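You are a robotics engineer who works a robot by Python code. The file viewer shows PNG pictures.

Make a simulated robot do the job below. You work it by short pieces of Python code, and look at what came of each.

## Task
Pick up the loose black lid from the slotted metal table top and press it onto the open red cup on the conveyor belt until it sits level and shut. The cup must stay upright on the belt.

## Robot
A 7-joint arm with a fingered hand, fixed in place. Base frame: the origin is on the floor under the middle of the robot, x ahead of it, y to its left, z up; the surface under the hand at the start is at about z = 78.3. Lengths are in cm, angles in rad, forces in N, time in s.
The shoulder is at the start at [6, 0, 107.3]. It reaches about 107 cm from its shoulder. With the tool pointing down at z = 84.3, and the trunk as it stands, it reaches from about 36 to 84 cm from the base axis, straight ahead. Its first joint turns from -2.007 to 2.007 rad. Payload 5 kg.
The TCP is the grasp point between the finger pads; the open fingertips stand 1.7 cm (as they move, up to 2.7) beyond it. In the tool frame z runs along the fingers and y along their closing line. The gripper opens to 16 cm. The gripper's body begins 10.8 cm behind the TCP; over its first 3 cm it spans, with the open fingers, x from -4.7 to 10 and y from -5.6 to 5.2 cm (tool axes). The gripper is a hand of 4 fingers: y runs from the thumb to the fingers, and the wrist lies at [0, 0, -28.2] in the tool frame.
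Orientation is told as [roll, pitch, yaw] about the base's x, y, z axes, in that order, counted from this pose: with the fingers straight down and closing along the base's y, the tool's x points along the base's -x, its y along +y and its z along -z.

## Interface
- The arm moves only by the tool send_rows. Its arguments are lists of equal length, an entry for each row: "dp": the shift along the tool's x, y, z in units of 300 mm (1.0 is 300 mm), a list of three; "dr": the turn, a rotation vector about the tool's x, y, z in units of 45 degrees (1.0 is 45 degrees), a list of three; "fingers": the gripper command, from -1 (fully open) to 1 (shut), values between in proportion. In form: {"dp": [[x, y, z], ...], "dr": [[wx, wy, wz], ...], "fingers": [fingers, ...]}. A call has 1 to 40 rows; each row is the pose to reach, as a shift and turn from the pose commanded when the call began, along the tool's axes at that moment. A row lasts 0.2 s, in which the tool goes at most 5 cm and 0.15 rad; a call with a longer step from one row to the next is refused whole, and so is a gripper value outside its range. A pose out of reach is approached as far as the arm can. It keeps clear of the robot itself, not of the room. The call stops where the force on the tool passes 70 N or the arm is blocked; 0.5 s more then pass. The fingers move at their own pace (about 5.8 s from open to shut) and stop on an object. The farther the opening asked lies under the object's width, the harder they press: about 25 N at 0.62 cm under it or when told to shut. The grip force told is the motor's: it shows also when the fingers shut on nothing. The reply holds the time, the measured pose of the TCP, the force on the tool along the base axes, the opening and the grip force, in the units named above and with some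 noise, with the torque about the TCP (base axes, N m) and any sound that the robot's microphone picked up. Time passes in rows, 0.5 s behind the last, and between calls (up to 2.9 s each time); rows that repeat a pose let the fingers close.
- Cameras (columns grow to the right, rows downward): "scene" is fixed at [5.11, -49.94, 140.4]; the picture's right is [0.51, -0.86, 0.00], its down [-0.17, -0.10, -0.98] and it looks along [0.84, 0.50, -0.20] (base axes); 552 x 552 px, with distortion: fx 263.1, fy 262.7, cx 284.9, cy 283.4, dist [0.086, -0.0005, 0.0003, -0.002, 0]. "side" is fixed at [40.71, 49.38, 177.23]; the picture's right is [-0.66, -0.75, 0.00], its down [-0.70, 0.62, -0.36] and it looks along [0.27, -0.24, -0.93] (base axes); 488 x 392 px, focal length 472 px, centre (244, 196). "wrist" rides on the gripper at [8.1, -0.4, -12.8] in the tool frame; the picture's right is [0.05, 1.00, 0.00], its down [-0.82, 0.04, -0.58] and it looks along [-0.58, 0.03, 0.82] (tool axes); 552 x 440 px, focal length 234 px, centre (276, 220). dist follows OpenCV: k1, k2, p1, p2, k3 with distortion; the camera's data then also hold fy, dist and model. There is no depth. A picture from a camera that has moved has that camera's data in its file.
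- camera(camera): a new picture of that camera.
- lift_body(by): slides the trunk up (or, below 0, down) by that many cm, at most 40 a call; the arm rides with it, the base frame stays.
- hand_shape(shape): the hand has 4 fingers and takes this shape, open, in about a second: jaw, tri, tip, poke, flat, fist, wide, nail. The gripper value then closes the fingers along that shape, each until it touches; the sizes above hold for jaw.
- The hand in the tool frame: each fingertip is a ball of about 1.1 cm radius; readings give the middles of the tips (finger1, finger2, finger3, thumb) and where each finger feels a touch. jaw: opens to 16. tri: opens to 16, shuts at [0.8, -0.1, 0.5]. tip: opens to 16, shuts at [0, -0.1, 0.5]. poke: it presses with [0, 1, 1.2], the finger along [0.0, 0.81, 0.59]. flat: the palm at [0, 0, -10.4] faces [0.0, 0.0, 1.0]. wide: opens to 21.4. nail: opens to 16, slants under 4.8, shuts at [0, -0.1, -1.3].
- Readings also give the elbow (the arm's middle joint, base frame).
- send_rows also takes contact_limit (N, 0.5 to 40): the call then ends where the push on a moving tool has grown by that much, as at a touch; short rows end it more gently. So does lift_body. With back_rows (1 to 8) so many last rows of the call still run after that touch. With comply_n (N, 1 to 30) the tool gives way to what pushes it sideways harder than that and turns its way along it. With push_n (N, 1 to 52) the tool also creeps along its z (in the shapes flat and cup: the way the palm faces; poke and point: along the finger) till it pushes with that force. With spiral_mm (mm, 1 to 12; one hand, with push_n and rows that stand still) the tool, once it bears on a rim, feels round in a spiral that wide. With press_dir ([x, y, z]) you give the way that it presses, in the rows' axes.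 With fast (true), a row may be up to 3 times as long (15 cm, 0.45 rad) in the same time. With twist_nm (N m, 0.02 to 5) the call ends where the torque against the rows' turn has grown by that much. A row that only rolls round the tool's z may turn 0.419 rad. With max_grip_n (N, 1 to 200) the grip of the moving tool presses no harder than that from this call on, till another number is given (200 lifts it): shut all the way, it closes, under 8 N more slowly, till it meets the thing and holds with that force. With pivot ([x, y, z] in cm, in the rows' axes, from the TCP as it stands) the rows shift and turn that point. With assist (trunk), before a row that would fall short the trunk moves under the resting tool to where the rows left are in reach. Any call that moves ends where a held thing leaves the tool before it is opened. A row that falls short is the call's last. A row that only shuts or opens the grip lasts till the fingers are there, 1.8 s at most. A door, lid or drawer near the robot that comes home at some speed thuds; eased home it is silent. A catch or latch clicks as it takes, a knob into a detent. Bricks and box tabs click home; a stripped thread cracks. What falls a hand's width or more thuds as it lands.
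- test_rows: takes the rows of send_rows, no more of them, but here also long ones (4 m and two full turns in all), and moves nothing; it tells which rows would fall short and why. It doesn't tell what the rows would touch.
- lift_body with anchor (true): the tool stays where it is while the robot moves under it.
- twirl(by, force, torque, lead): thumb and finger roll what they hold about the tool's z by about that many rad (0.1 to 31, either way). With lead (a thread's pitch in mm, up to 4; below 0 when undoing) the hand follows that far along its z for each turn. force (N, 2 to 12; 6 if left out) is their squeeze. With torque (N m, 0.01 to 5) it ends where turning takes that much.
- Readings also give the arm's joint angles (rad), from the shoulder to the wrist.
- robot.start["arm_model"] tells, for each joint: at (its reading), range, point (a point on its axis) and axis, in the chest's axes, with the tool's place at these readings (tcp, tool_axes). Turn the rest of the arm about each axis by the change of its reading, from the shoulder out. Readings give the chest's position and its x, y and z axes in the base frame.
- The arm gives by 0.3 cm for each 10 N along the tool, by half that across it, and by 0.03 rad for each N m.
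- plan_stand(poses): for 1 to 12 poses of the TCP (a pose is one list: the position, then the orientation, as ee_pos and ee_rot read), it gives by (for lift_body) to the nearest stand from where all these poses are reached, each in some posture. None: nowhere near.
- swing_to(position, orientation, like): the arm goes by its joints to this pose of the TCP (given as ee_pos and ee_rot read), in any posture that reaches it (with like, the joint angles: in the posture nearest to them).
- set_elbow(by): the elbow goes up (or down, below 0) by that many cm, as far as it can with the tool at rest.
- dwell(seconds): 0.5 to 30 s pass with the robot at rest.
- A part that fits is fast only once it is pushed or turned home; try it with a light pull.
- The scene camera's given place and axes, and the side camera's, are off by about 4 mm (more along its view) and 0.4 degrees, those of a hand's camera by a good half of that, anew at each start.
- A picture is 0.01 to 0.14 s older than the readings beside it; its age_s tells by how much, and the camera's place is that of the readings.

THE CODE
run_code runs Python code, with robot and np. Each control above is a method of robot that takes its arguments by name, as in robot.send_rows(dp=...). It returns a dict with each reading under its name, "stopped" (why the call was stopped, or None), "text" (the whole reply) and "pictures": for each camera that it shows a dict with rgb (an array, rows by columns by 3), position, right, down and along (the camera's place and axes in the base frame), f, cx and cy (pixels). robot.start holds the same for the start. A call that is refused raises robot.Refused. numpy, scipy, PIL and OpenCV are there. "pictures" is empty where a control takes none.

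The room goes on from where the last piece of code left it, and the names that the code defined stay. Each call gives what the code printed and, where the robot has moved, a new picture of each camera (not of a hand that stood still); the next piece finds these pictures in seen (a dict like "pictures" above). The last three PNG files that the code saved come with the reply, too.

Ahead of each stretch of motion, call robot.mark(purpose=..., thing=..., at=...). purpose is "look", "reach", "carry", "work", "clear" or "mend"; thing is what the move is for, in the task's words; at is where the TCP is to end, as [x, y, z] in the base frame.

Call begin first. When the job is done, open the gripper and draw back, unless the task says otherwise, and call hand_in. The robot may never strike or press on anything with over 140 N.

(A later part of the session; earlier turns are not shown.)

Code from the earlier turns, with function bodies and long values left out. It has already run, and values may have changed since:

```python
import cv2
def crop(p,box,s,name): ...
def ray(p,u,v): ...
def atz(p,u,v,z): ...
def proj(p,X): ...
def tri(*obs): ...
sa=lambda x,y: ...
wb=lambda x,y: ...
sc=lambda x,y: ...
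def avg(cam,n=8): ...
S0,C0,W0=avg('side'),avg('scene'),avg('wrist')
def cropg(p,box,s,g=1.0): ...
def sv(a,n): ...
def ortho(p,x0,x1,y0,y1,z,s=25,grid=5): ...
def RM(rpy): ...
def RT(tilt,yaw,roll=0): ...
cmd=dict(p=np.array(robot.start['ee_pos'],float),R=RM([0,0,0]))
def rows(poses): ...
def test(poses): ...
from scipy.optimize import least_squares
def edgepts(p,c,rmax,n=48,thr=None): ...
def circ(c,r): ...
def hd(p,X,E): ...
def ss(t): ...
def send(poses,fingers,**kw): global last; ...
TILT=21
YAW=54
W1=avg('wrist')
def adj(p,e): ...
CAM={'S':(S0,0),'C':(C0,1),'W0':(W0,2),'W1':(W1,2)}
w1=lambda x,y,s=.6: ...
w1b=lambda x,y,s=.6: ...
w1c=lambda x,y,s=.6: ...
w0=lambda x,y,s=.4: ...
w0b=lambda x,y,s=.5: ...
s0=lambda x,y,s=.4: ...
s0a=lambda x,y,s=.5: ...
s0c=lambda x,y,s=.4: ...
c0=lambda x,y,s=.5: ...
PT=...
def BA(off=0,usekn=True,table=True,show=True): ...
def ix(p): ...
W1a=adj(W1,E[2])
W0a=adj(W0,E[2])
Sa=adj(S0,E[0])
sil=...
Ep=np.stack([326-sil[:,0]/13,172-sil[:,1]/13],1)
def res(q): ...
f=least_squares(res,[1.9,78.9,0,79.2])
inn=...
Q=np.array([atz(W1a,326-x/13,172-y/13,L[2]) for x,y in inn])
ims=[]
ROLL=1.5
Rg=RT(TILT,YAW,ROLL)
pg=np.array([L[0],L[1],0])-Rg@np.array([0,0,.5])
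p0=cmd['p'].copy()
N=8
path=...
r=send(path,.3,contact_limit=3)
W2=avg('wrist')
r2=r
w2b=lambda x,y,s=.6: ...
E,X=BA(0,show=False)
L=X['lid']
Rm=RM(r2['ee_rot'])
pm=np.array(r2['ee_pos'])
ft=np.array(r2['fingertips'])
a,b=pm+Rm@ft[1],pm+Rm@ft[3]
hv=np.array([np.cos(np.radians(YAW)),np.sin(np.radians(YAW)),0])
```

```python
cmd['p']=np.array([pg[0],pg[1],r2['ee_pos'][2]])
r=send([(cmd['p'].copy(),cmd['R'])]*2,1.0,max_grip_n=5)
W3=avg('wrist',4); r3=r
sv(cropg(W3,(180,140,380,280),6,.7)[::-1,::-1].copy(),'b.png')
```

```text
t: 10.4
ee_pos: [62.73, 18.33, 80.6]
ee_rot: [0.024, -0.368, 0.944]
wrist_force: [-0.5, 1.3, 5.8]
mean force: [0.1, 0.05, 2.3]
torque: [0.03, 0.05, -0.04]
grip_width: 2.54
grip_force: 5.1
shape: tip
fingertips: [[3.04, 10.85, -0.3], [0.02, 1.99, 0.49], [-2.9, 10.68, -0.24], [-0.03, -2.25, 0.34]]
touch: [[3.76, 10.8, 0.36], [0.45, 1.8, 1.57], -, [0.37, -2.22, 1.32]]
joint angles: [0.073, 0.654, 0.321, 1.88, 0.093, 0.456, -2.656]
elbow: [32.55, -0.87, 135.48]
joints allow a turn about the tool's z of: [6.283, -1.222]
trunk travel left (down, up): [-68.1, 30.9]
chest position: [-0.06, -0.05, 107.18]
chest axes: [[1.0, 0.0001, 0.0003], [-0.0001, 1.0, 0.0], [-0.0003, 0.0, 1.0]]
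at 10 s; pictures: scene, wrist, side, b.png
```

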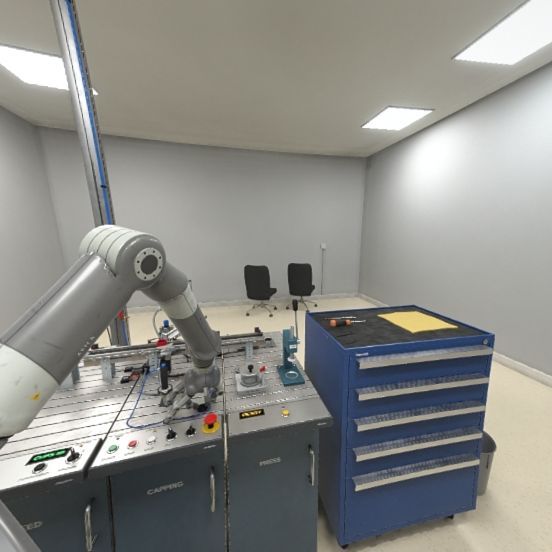

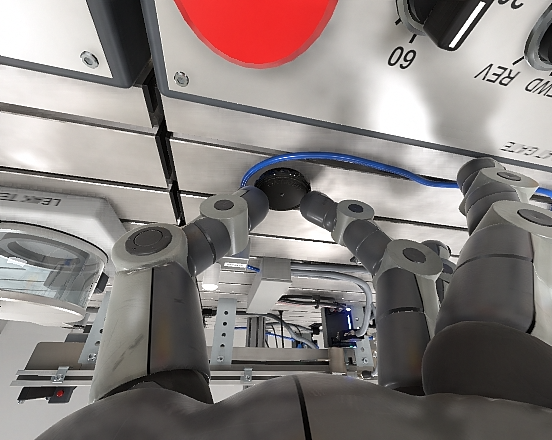

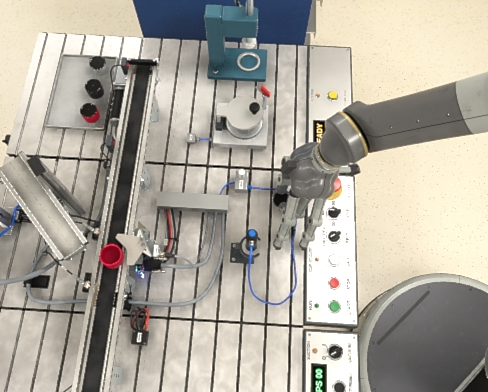

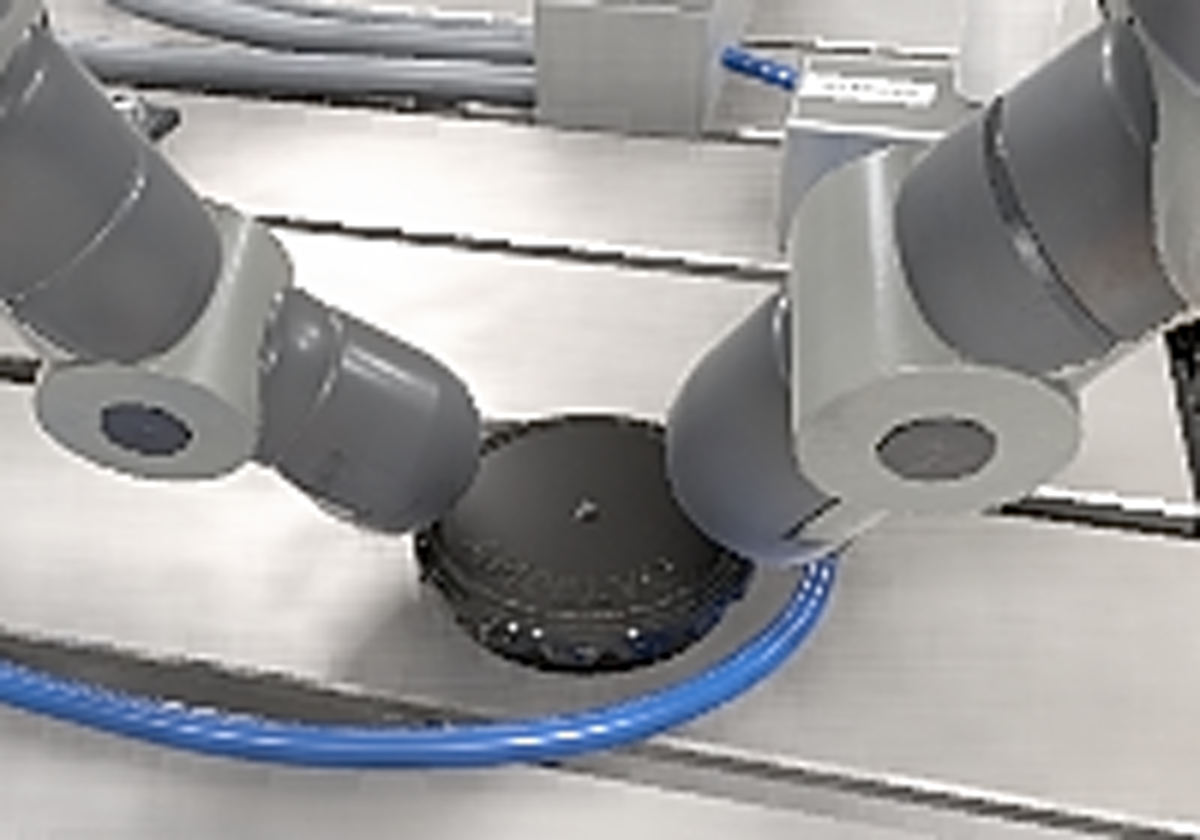

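```python
w2=lambda x,y,s=.6:('W2',60+x/3,30+y/3,s)
PT['screw1'].append(w2(367,157));PT['screw2'].append(w2(89,98));PT['60'].append(w2(1034,92,1));PT['t1'].append(w2(331,334,1))
PT['ductA'].append(w2(694,759));PT['ductB'].append(w2(601,755));PT['knob'].append(w2(451,775,1))
BA(0,True,False,False)
E,X=BA(0,show=False); L=X['lid']
CAM['W3']=(W3,2)
ims=[ortho(ix(adj(p,E[2])),48,72,12,26,78.5,s=40,grid=2) for p in (W1,W2,W3)]
sv(np.vstack(ims),'a.png')
rr=robot.camera(camera='wrist'); print(rr['text'])
sv(np.vstack([cropg(W2,(195,170,375,235),8,.7)[::-1,::-1],cropg(W3,(195,170,375,235),8,.7)[::-1,::-1]]),'b.png')
C3=avg('scene',4); sv(cropg(C3,(150,370,230,440),14,.7),'c.png')
```

```text
cost 23.0
[[-5.190e-02 -6.480e-02  2.815e-01  2.200e-03  4.000e-04 -2.100e-03]
 [ 1.201e-01  5.810e-02 -1.477e-01  3.000e-03  7.000e-04 -2.400e-03]
 [-5.645e-01 -8.530e-02  1.653e-01 -1.000e-04 -3.600e-03 -2.900e-03]]
screw1 [62.61  9.8  79.39] [0.11 0.11 0.18]
lid [63.03 18.37 79.3 ] [0.09 0.12 0.14]
cup [72.85 53.48 92.38] [0.13 0.19 0.14]
t1 [66.47 11.79 78.19] [0.16 0.12 0.22]
cost 23.3
[[-0.0543 -0.0578  0.2834  0.0025  0.0008 -0.0018]
 [ 0.1138  0.0475 -0.1488  0.0031  0.0008 -0.0024]
 [-0.5588 -0.0635  0.1214  0.     -0.0041 -0.0031]]
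screw1 [62.6   9.78 79.44] [0.11 0.1  0.16]
lid [63.02 18.34 79.35] [0.08 0.11 0.12]
cup [72.84 53.43 92.41] [0.13 0.18 0.13]
t1 [66.44 11.75 78.28] [0.12 0.11 0.12]
taken
at 10 s; pictures: a.png, b.png, c.png
```

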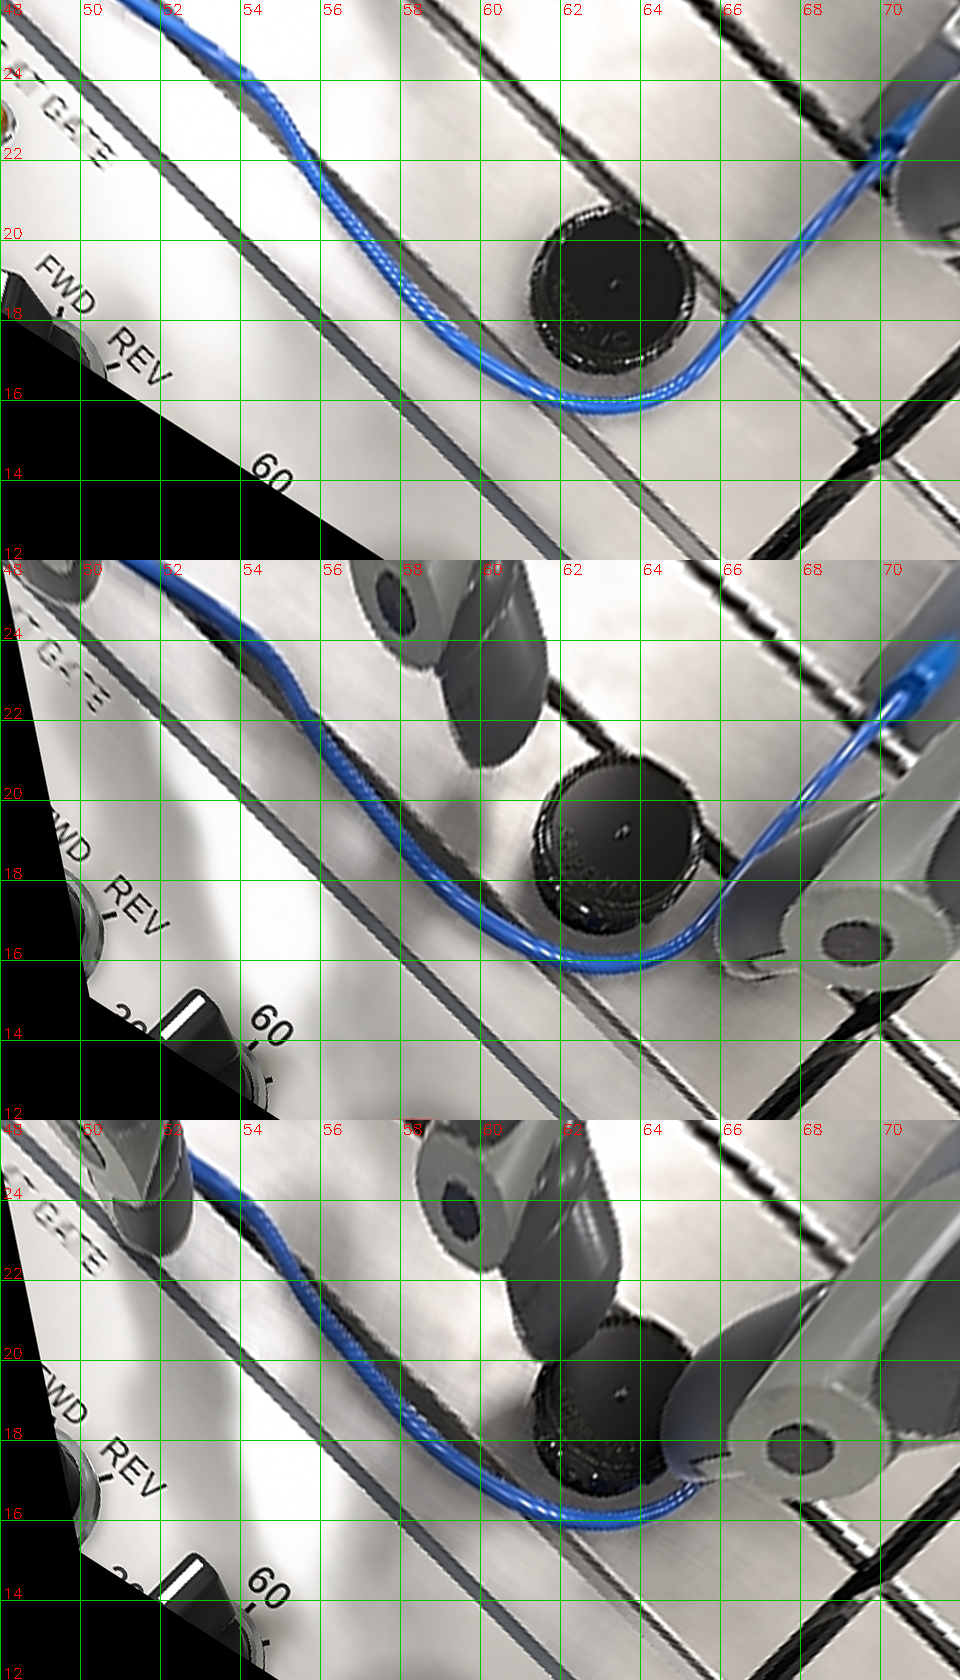

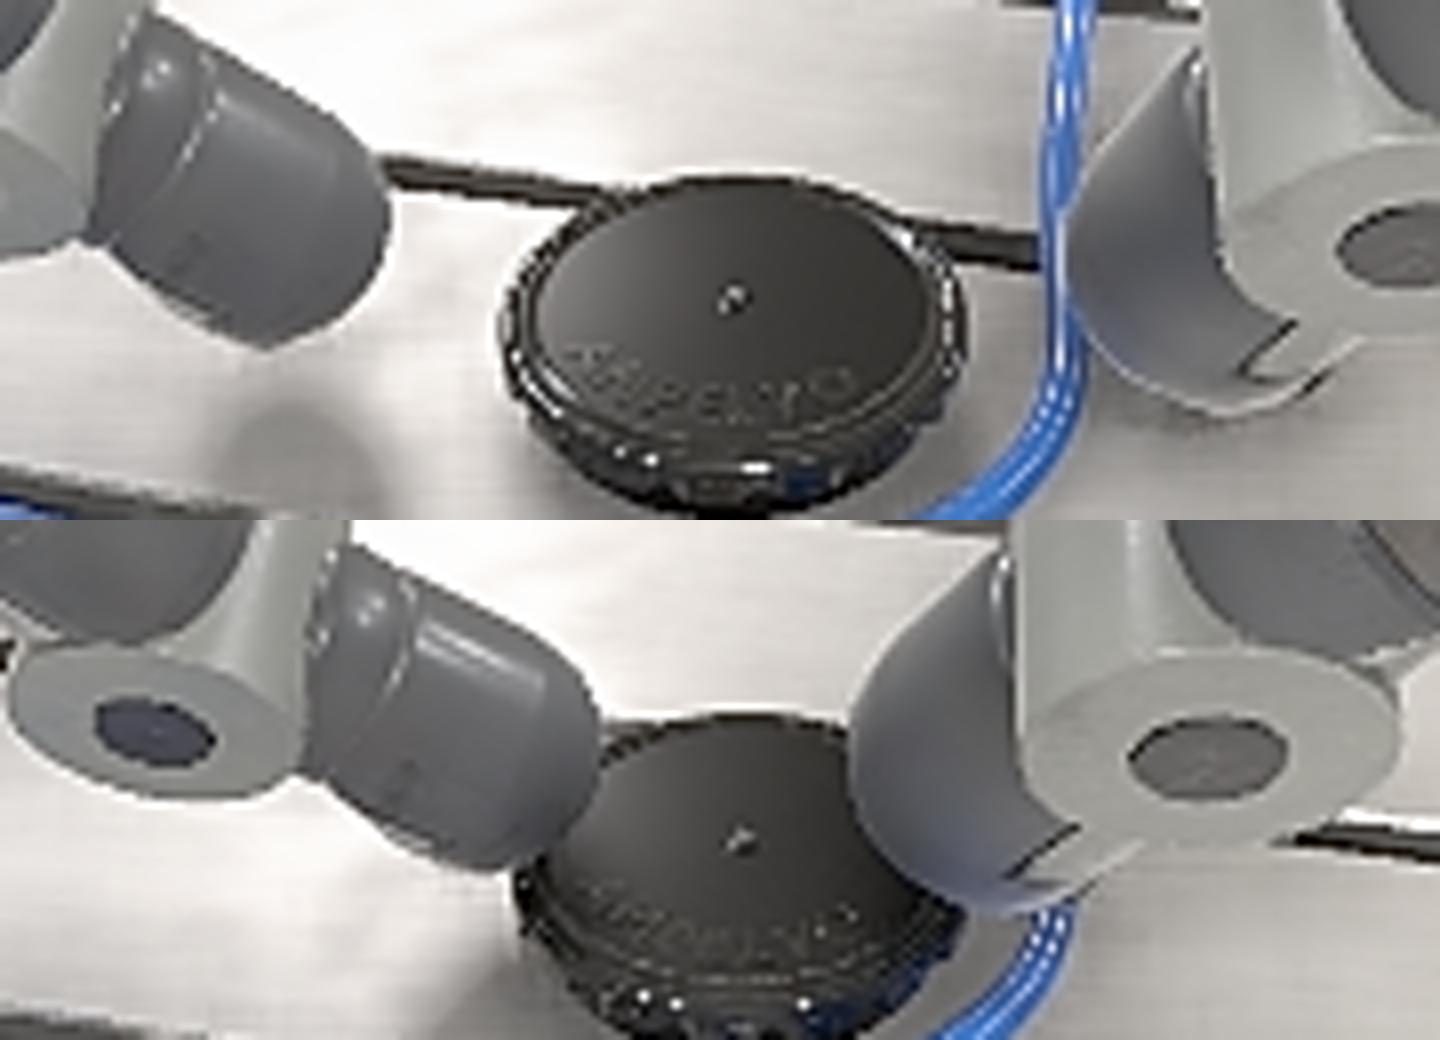

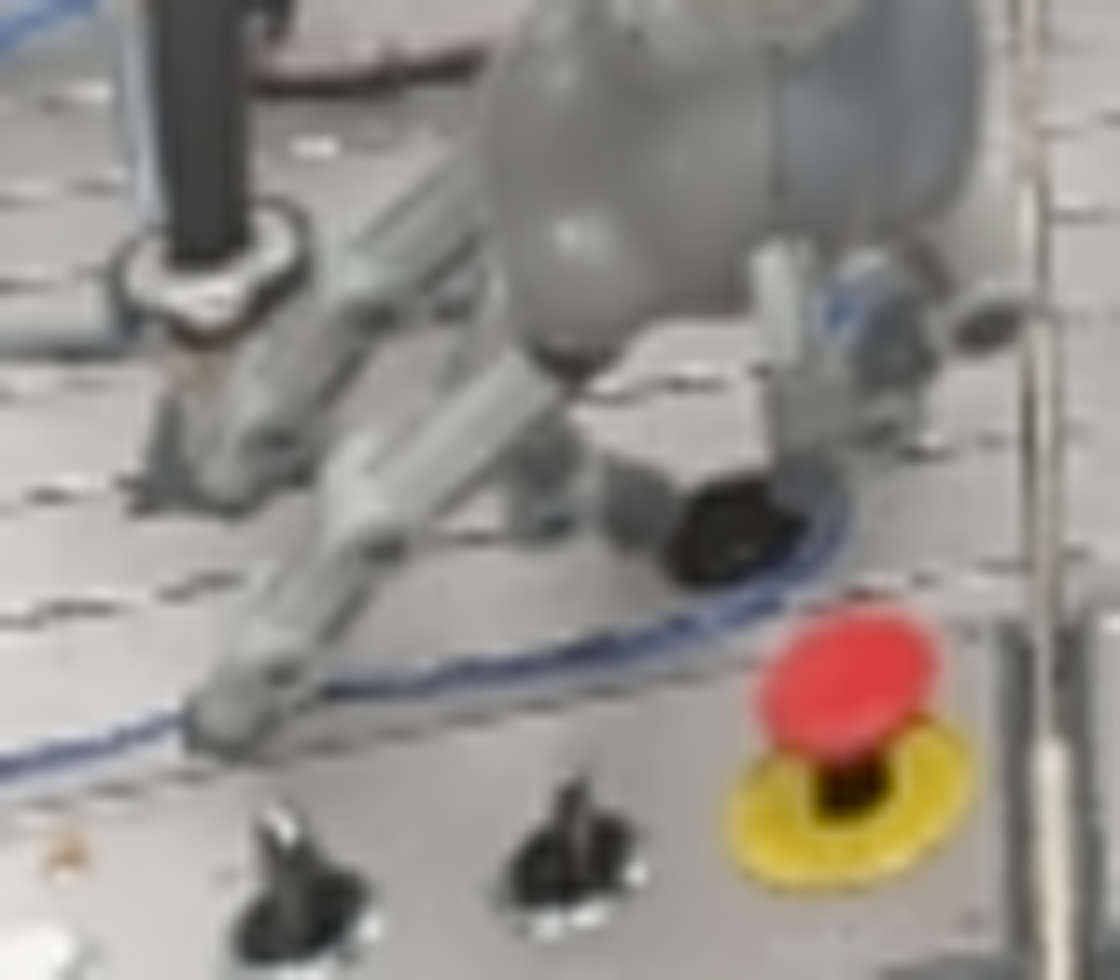

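```python
p0=cmd['p'].copy(); p1=p0+[0,0,3.2]
robot.mark(purpose="mend",thing="loose black lid",at=p1.round(1).tolist())
N=4
path=[(p0+(p1-p0)*ss(i/N),RT(21-3*ss(i/N),54-3*ss(i/N),ROLL)) for i in range(1,N+1)]
r=send(path,.3,max_grip_n=200)
r=robot.hand_shape(shape='nail'); print(r['text'])
r=send([(cmd['p'].copy(),cmd['R'])]*3,1-4.7/8)
W4=avg('wrist',4); r4=r
sv(cropg(W4,(180,120,380,280),6,.7)[::-1,::-1].copy(),'b.png')
```

```text
t: 11.7
ee_pos: [62.87, 18.3, 83.59]
ee_rot: [0.027, -0.313, 0.89]
wrist_force: [0.1, -0.2, -0.4]
torque: [-0.01, 0.02, 0.01]
grip_width: 5.56
grip_force: 0.2
shape: tip
fingertips: [[2.99, 12.56, -1.52], [-0.06, 3.82, 0.62], [-3.0, 12.53, -1.46], [0.1, -4.02, 0.41]]
joint angles: [-0.012, 0.592, 0.244, 1.848, 0.031, 0.576, -2.56]
elbow: [30.44, 0.95, 137.09]
joints allow a turn about the tool's z of: [6.283, -1.222]
trunk travel left (down, up): [-68.1, 30.9]
chest position: [-0.02, -0.03, 107.18]
chest axes: [[1.0, -0.0001, -0.0001], [0.0001, 1.0, -0.0002], [0.0001, 0.0002, 1.0]]
t: 12.6
ee_pos: [62.88, 18.28, 83.57]
ee_rot: [0.028, -0.312, 0.891]
wrist_force: [-0.3, 0.3, -0.5]
torque: [-0.01, -0.03, 0.01]
grip_width: 15.97
grip_force: 0.1
shape: nail
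fingertips: [[2.99, 12.56, -1.52], [-0.02, 8.96, 0.58], [-3.0, 12.53, -1.46], [-0.08, -8.89, 0.69]]
joint angles: [-0.012, 0.592, 0.244, 1.848, 0.031, 0.576, -2.56]
elbow: [30.77, 1.22, 137.2]
trunk travel left (down, up): [-68.1, 30.9]
chest position: [-0.02, -0.04, 107.18]
chest axes: [[1.0, 0.0, -0.0001], [0.0, 1.0, -0.0001], [0.0001, 0.0001, 1.0]]
t: 15.9
ee_pos: [62.88, 18.28, 83.57]
ee_rot: [0.028, -0.312, 0.891]
wrist_force: [-0.3, -0.2, -0.1]
mean force: [0.02, 0.07, -0.15]
torque: [0.0, 0.01, -0.02]
grip_width: 4.84
grip_force: 0.1
shape: nail
fingertips: [[2.93, 12.46, -1.5], [-0.05, 3.41, -1.17], [-3.01, 12.02, -1.14], [0.01, -3.59, -1.42]]
joint angles: [-0.012, 0.592, 0.244, 1.848, 0.031, 0.576, -2.56]
elbow: [30.77, 1.22, 137.2]
joints allow a turn about the tool's z of: [6.283, -1.222]
trunk travel left (down, up): [-68.1, 30.9]
chest position: [-0.02, -0.04, 107.18]
chest axes: [[1.0, 0.0, -0.0001], [0.0, 1.0, -0.0001], [0.0001, 0.0001, 1.0]]
at 16 s; pictures: scene, wrist, side, b.png
```

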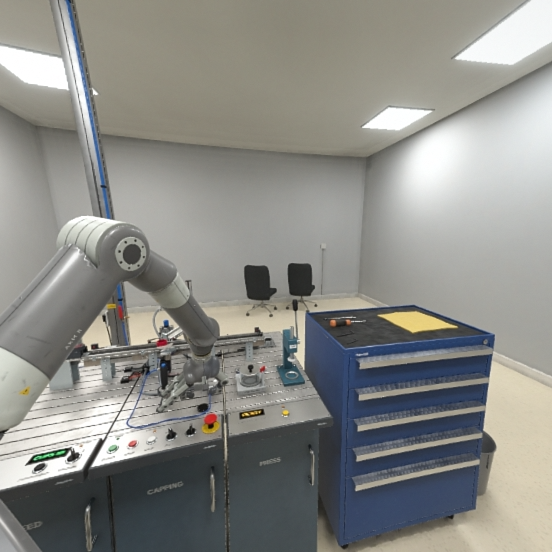

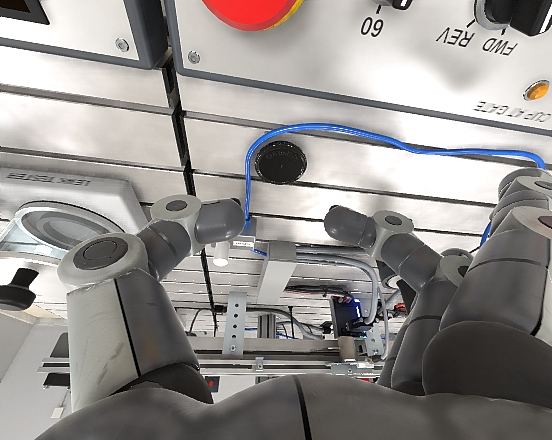

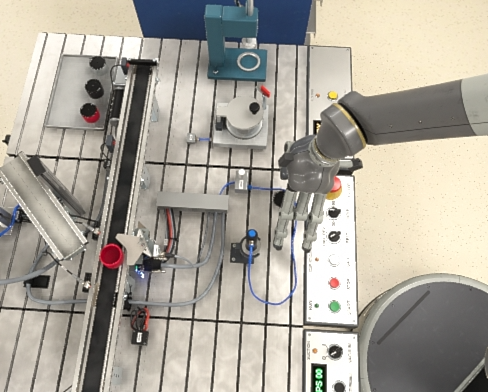

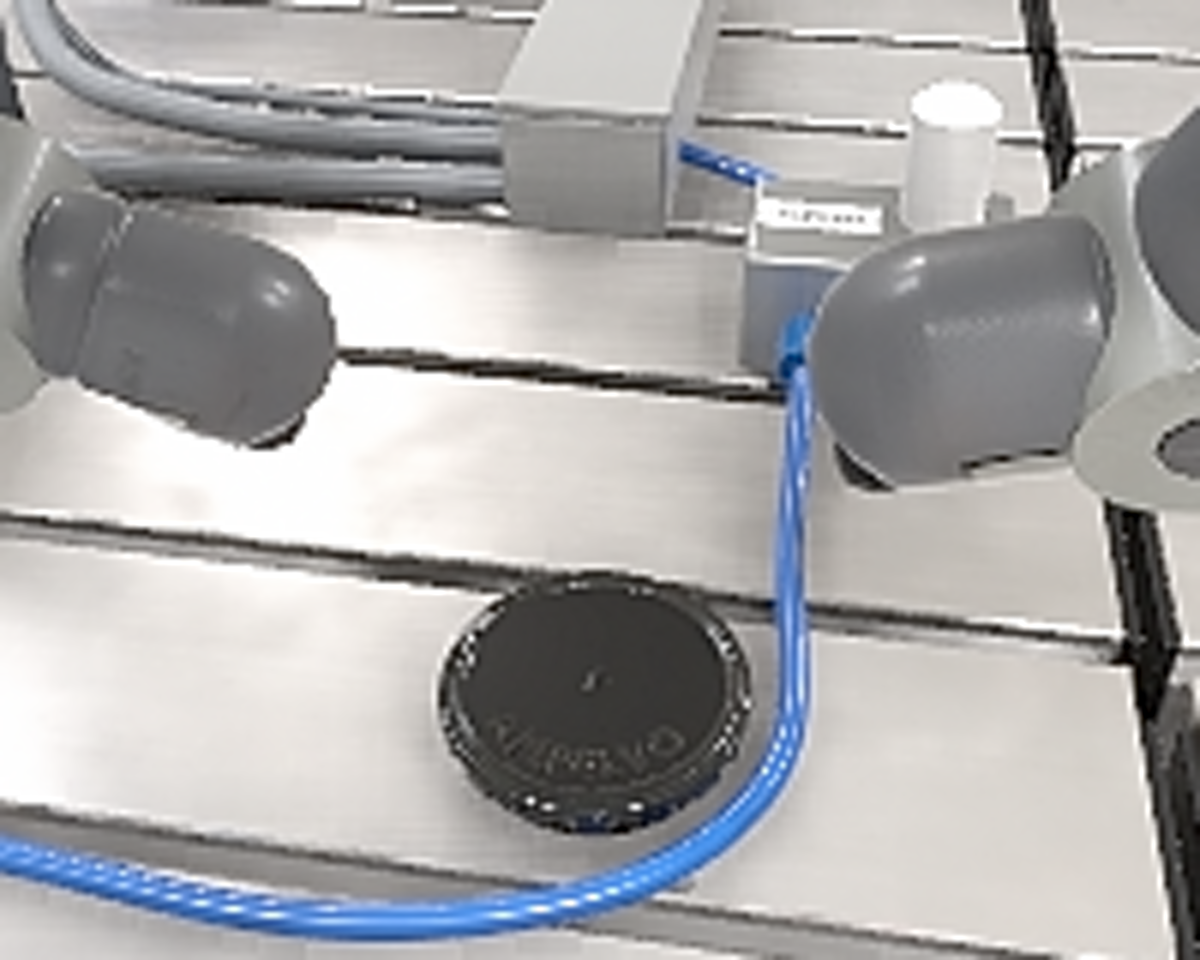

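```python
CAM['W4']=(W4,2)
for p,(u,v) in ((W1,PT['lid'][0][1:3]),(W2,PT['lid'][-1][1:3]),(W3,(380-586/6,280-511/6)),(W4,(380-592/6,280-680/6))):
    print([atz(adj(p,E[2]),u,v,z).round(2) for z in (79.25,79.35)])
print(proj(adj(W4,E[2]),X['screw1']),proj(adj(W4,E[2]),X['screw2']))
S4=avg('side',4); C4=avg('scene',4)
sv(np.hstack([cropg(S0,(220,185,330,285),7),cropg(S4,(220,185,330,285),7)]),'a.png')
sv(np.hstack([cropg(C0,(140,350,220,430),9),cropg(C4,(140,350,220,430),9)]),'c.png')
sv(cropg(W4,(100,20,220,80),8),'b.png')
for t in (16,17,18,19,20):
    print(t,test([([63,19,96],RT(t,45)),([72.8,53.4,93],RT(t,39))]))
```

```text
[array([63.04, 18.43, 79.25]), array([63.  , 18.36, 79.35])]
[array([63.1 , 18.43, 79.25]), array([63.03, 18.32, 79.35])]
[array([63.05, 18.38, 79.25]), array([62.99, 18.28, 79.35])]
[array([63.3 , 18.39, 79.25]), array([63.25, 18.31, 79.35])]
[[195.66320992  55.06773228]] [[124.41387823  42.52672441]]
16 would fall short: row 2 (row 2: the arm is stretched; short by 0.5 cm and 0.0 rad; the last pose is in reach with the trunk moved by 5.0 cm; with assist the robot looks for a place from which the rows are in reach)
fingertips at the last pose, as now bent (base frame): [[62.5, 61.0, 93.7], [70.5, 55.9, 94.2], [67.4, 64.4, 94.9], [74.9, 50.4, 94.4]]
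17 every row is in reach
fingertips at the last pose, as now bent (base frame): [[62.5, 61.0, 93.6], [70.5, 55.9, 94.2], [67.3, 64.4, 95.0], [74.9, 50.4, 94.4]]
18 every row is in reach
fingertips at the last pose, as now bent (base frame): [[62.5, 61.0, 93.6], [70.5, 55.9, 94.2], [67.3, 64.4, 95.0], [74.8, 50.4, 94.4]]
19 every row is in reach
fingertips at the last pose, as now bent (base frame): [[62.5, 61.0, 93.5], [70.5, 55.9, 94.2], [67.3, 64.3, 95.1], [74.8, 50.4, 94.4]]
20 every row is in reach
fingertips at the last pose, as now bent (base frame): [[62.5, 61.0, 93.4], [70.5, 55.8, 94.2], [67.3, 64.3, 95.1], [74.8, 50.4, 94.4]]
at 16 s; pictures: scene, wrist, side, a.png, c.png, b.png
```

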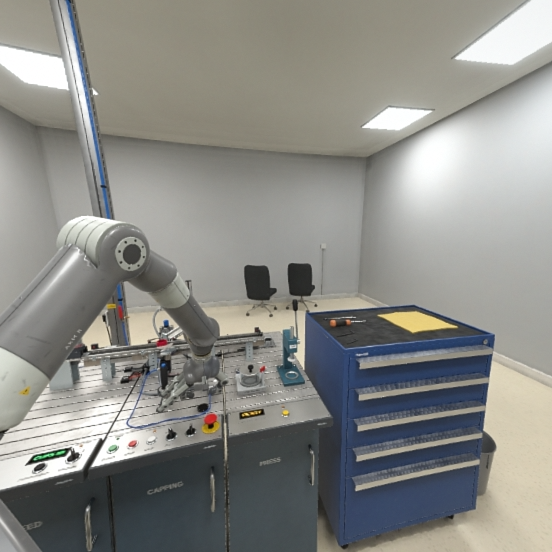

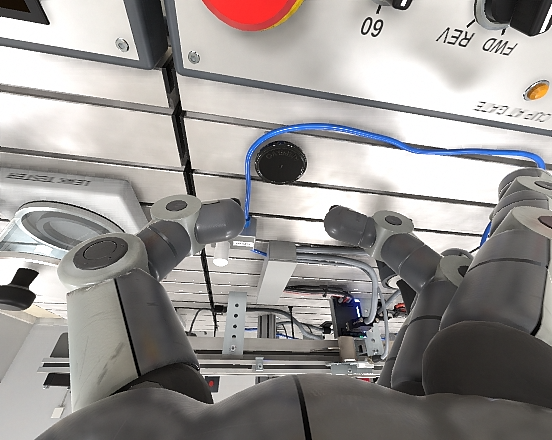

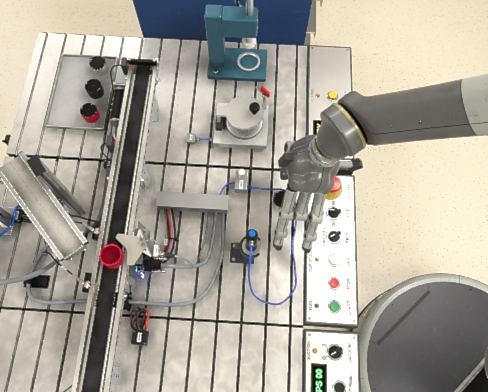

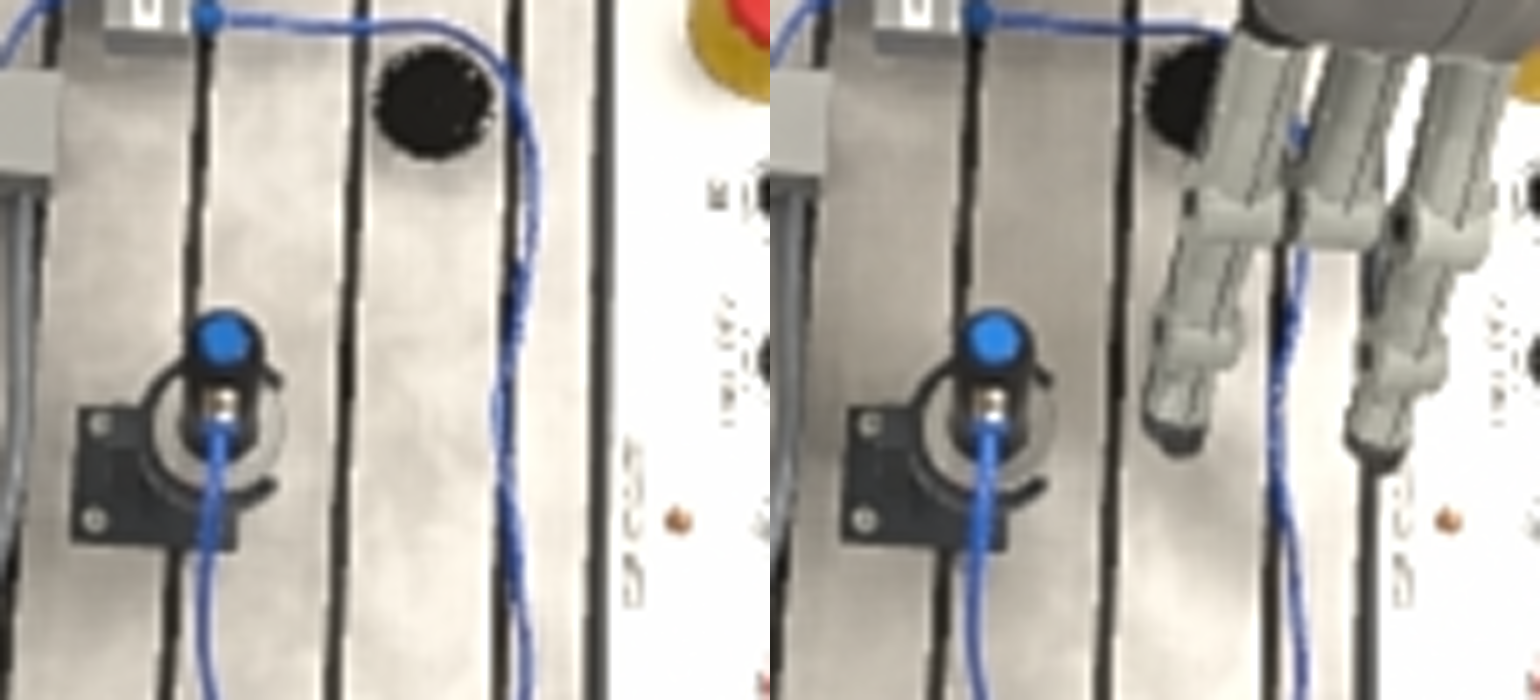

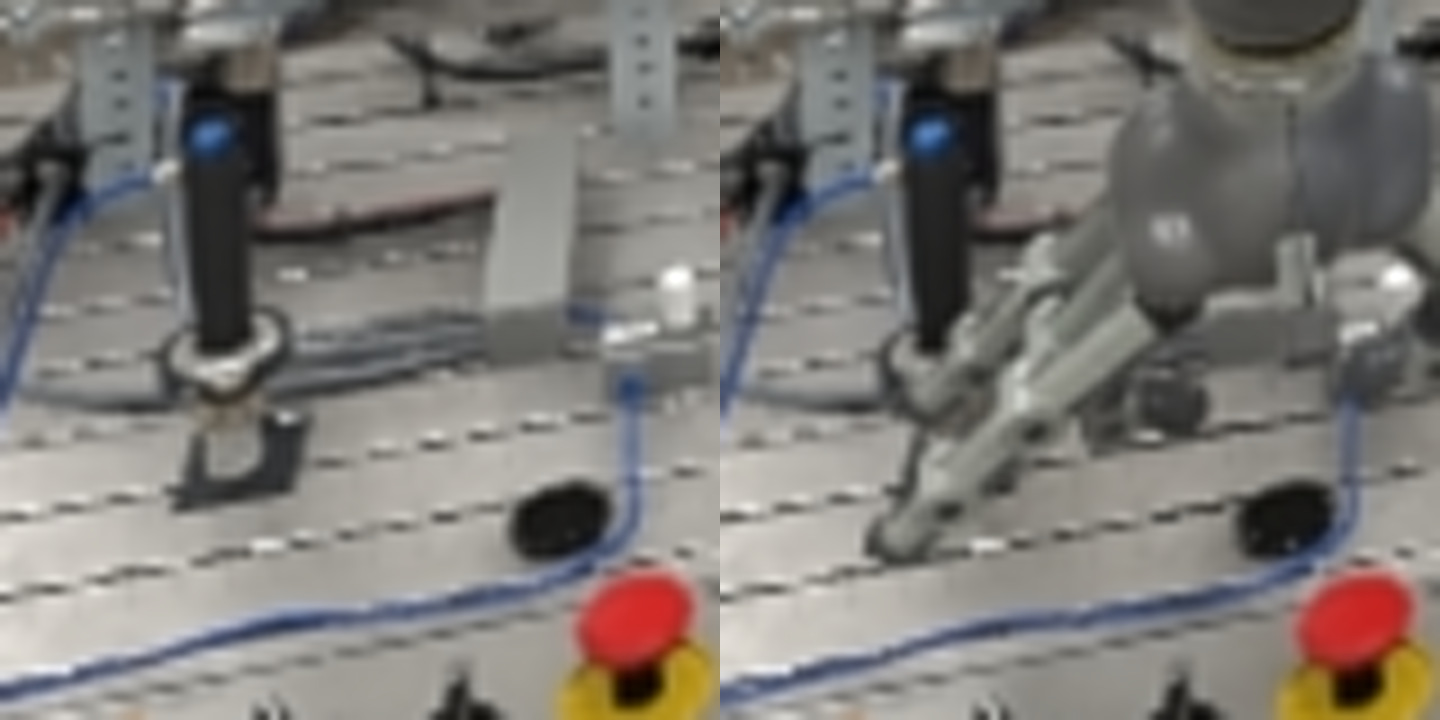

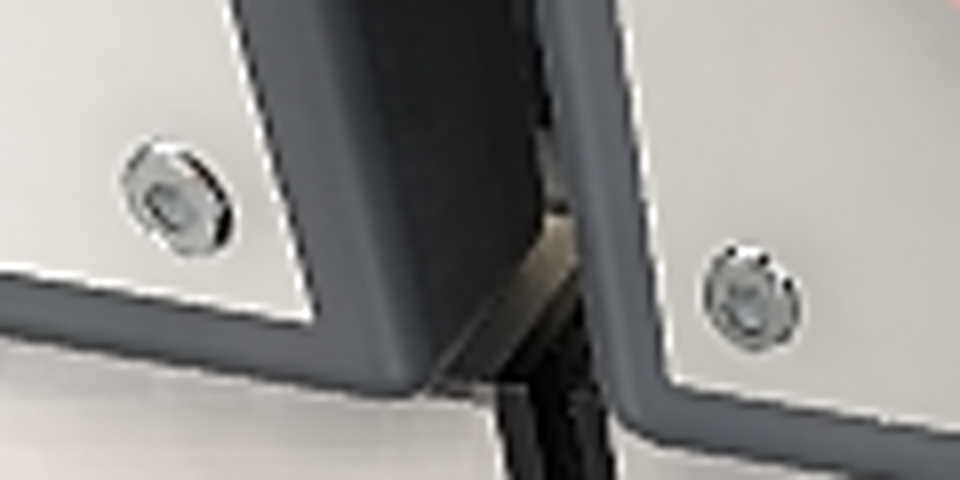

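```python
TILT,YAW,ROLL=18,49,2.3
Rg=RT(TILT,YAW,ROLL)
print(cmd['p'],r4['ee_pos'])
cmd['p']=np.array(r4['ee_pos'],float)
pg=np.array([63.15,18.34,0])-Rg@np.array([0,0,-1.3]); pg[2]=78.35
for q in ([0,3.41,-1.17],[0,-3.59,-1.42],[3,12.5,-1.5],[-3,12.5,-1.5],[10,0,-10.8]): print((pg+Rg@q).round(2))
p0=cmd['p'].copy(); N=9
path=[(p0+(pg-p0)*np.array([ss(i/N/.5),ss(i/N/.5),np.sin(i/N*np.pi/2)]),RT(18,51-2*ss(i/N/.5),1.5+.8*ss(i/N/.5))) for i in range(1,N+1)]
robot.mark(purpose="reach",thing="loose black lid",at=pg.round(1).tolist())
r=send(path,1-4.7/8,contact_limit=2.5)
W5=avg('wrist',4); r5=r
sv(cropg(W5,(180,150,380,290),6,.7)[::-1,::-1].copy(),'b.png')
```

```text
[62.77841474 18.16307026 83.52      ] [62.88, 18.28, 83.57]
[60.57 20.58 79.59]
[65.87 15.99 79.56]
[51.72 24.21 79.33]
[55.46 28.52 81.18]
[55.27  8.7  85.52]
t: 19.0
ee_pos: [63.42, 18.73, 78.5]
ee_rot: [0.037, -0.316, 0.854]
wrist_force: [-1.0, -0.4, 0.2]
torque: [0.0, -0.01, -0.04]
grip_width: 4.84
grip_force: 0.0
shape: nail
fingertips: [[3.01, 12.49, -1.5], [-0.05, 3.41, -1.17], [-3.0, 12.55, -1.51], [0.01, -3.59, -1.42]]
touch: [-, -, -, [0.79, -2.71, -0.27]]
joint angles: [-0.021, 0.698, 0.243, 1.831, 0.051, 0.473, -2.51]
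elbow: [33.93, 1.62, 134.16]
joints allow a turn about the tool's z of: [6.283, -1.222]
trunk travel left (down, up): [-68.1, 30.9]
chest position: [-0.03, -0.04, 107.18]
chest axes: [[1.0, 0.0, 0.0], [0.0, 1.0, -0.0001], [0.0, 0.0001, 1.0]]
stopped in row 9: the force on the tool changed by as much as was asked; the commanded pose now lies on the row's line, as far along as the tool got
at 19 s; pictures: scene, wrist, side, b.png
```

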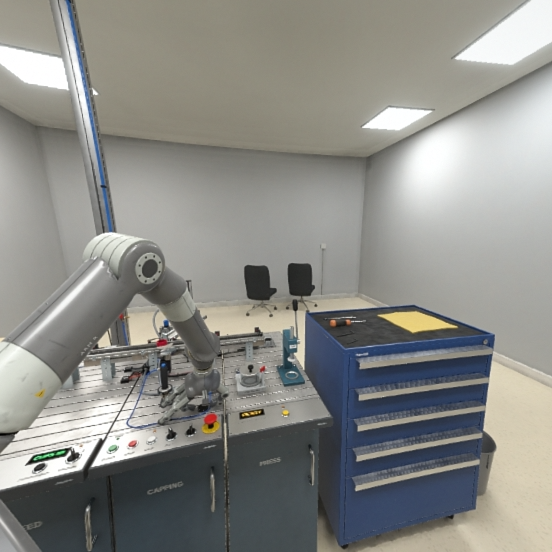

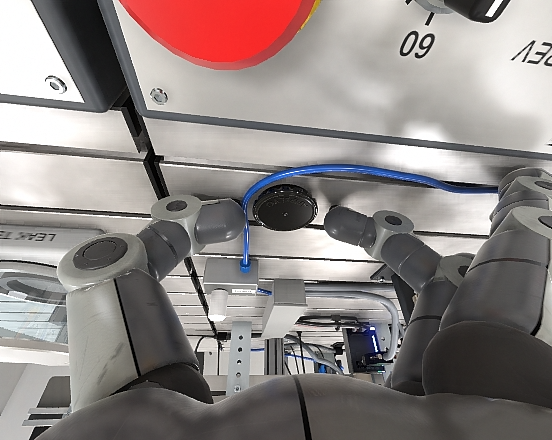

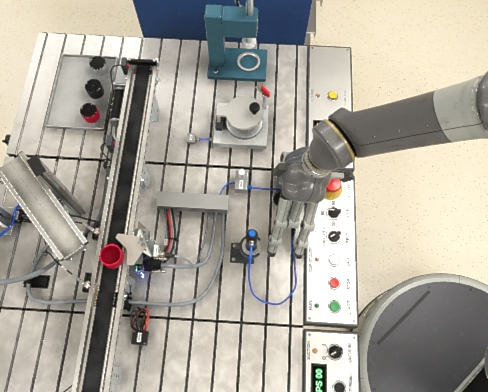

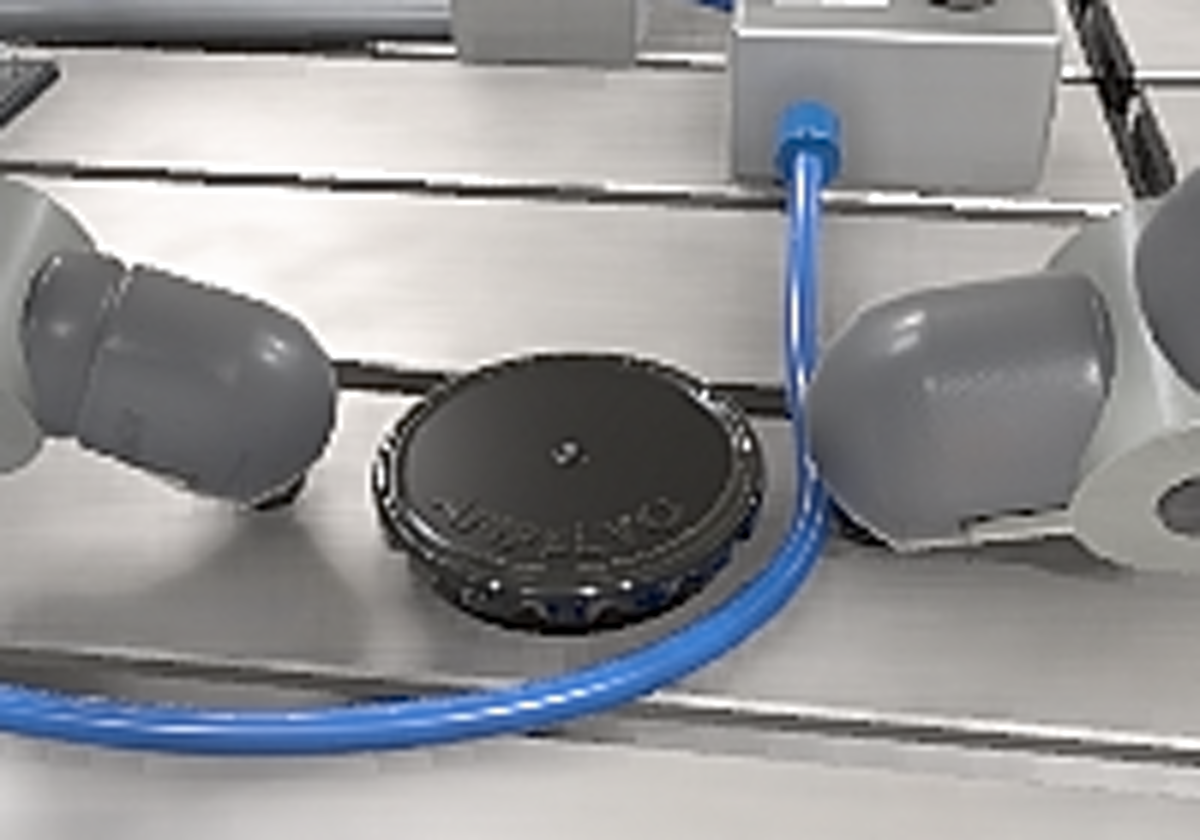

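```python
CAM['W5']=(W5,2)
Rm=RM(r5['ee_rot']); pm=np.array(r5['ee_pos']); ft=np.array(r5['fingertips']); a,b=pm+Rm@ft[1],pm+Rm@ft[3]
hv=np.array([np.cos(np.radians(YAW)),np.sin(np.radians(YAW)),0])
for z in (79.2,79.3,79.4):
    L5=atz(adj(W5,E[2]),380-565/6,290-452/6,z); print(L5.round(2),'tips ahead',round((a-L5)@hv,2),round((b-L5)@hv,2),(Rm.T@(L5-pm)).round(2))
print(a,b,pg)
```

```text
[63.41 18.38 79.2 ] tips ahead -0.08 -0.14 [ 0.04 -0.19 -0.76]
[63.33 18.27 79.3 ] tips ahead 0.05 -0.01 [ 0.13 -0.2  -0.89]
[63.26 18.16 79.4 ] tips ahead 0.18 0.12 [ 0.22 -0.21 -1.03]
[60.65029953 20.67265157 79.74674142] [65.89545367 16.03005398 79.71943455] [63.37396688 18.67716674 78.35      ]
at 19 s; pictures: none, as the robot has not moved
```

```python
down=(cmd['R'].T@[0,0,-1.]).tolist()
r=send([(cmd['p'].copy(),cmd['R'])]*4,1.0,max_grip_n=5,push_n=3,press_dir=down)
W6=avg('wrist',4); r6=r
sv(cropg(W6,(180,150,380,290),6,.7)[::-1,::-1].copy(),'b.png')
```

```text
t: 21.3
ee_pos: [63.37, 18.7, 78.68]
ee_rot: [0.052, -0.31, 0.851]
wrist_force: [-0.4, -0.1, 5.0]
mean force: [-0.75, 0.57, 4.89]
torque: [0.2, 0.42, -0.03]
grip_width: 3.09
grip_force: 5.1
shape: nail
fingertips: [[3.0, 11.63, -0.82], [0.01, 2.52, -1.2], [-2.98, 10.08, 0.18], [0.01, -2.99, -1.44]]
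touch: [[3.32, 11.63, -0.04], [0.27, 1.89, -0.21], -, [0.35, -2.13, -0.74]]
joint angles: [-0.014, 0.698, 0.25, 1.822, 0.051, 0.496, -2.519]
elbow: [33.81, 1.43, 134.58]
joints allow a turn about the tool's z of: [6.283, -1.222]
trunk travel left (down, up): [-68.1, 30.9]
chest position: [-0.06, -0.04, 107.18]
chest axes: [[1.0, 0.0001, 0.0003], [-0.0001, 1.0, -0.0001], [-0.0003, 0.0001, 1.0]]
at 21 s; pictures: scene, wrist, side, b.png
```

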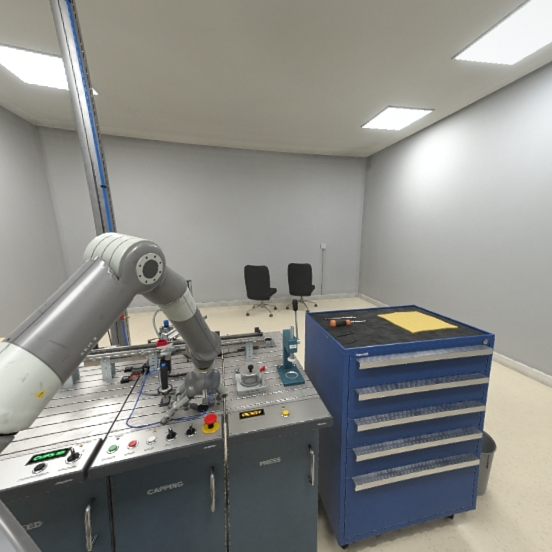

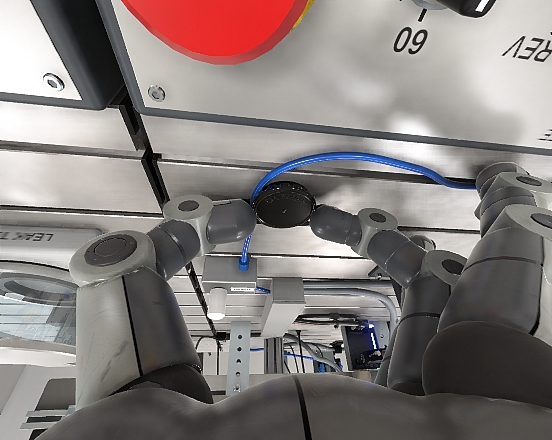

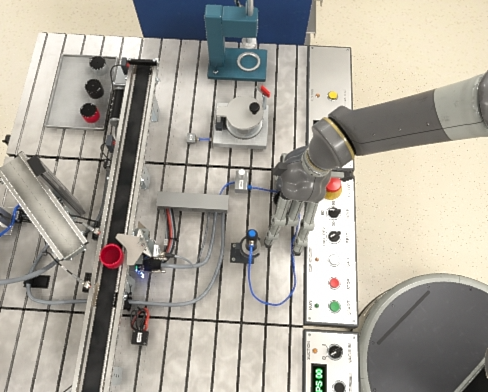

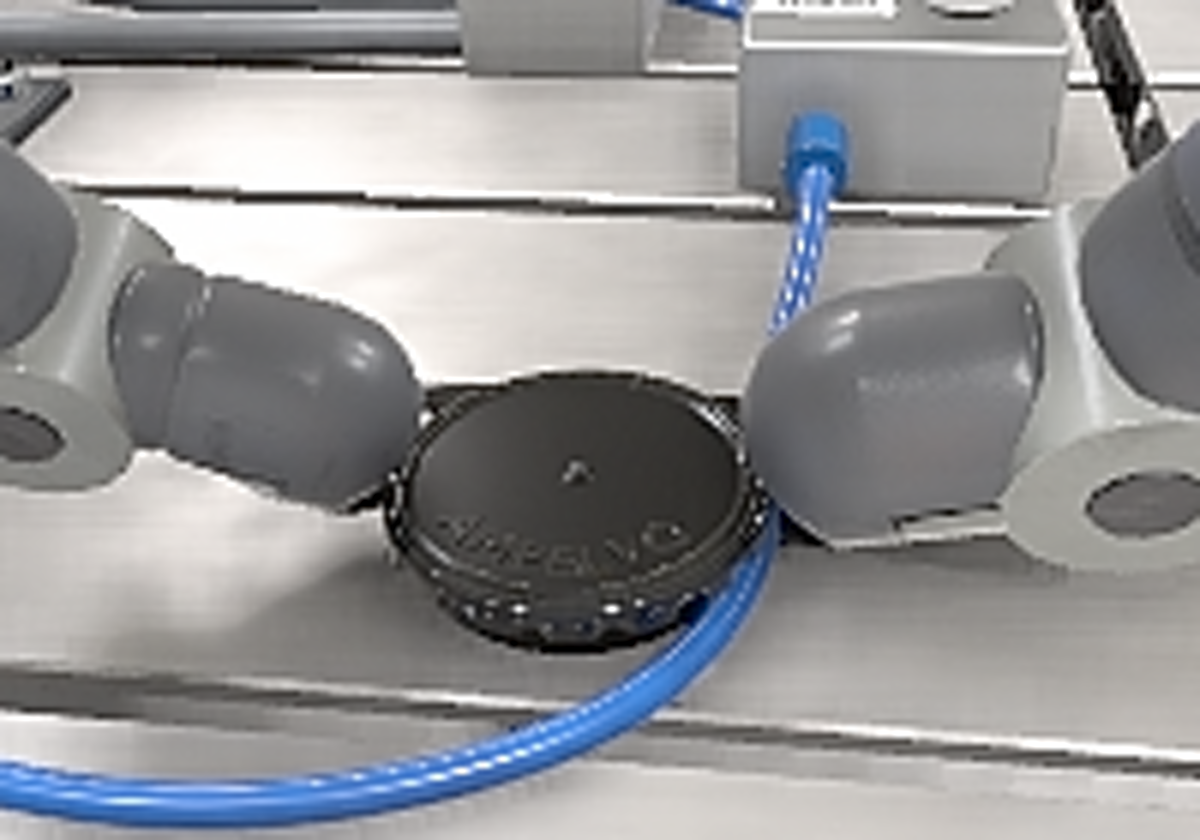

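```python
p0=cmd['p'].copy()
robot.mark(purpose="carry",thing="loose black lid",at=(p0+[0,0,4]).round(1).tolist())
r=send([(p0+[0,0,h],cmd['R']) for h in (.3,.8,1.6,2.4,3.2,4.0)],1.0)
W7=avg('wrist',4); r7=r
sv(cropg(W7,(180,130,380,280),6,.7)[::-1,::-1].copy(),'b.png')
```

```text
t: 22.8
ee_pos: [63.38, 18.76, 82.18]
ee_rot: [0.038, -0.313, 0.854]
wrist_force: [0.5, -0.2, -0.4]
torque: [-0.03, 0.03, 0.01]
grip_width: 2.15
grip_force: 0.1
shape: nail
fingertips: [[3.0, 12.17, -1.28], [-0.01, 2.03, -1.21], [-3.03, 12.29, -1.32], [0.01, -2.46, -1.41]]
joint angles: [-0.016, 0.628, 0.248, 1.833, 0.024, 0.55, -2.508]
elbow: [31.68, 1.41, 136.31]
joints allow a turn about the tool's z of: [6.283, -1.222]
trunk travel left (down, up): [-68.1, 30.9]
chest position: [-0.06, -0.05, 107.18]
chest axes: [[1.0, 0.0, 0.0003], [0.0, 1.0, 0.0], [-0.0003, 0.0, 1.0]]
stopped in row 6: the held thing left the tool; the commanded pose is now the measured one
at 23 s; pictures: scene, wrist, side, b.png
```

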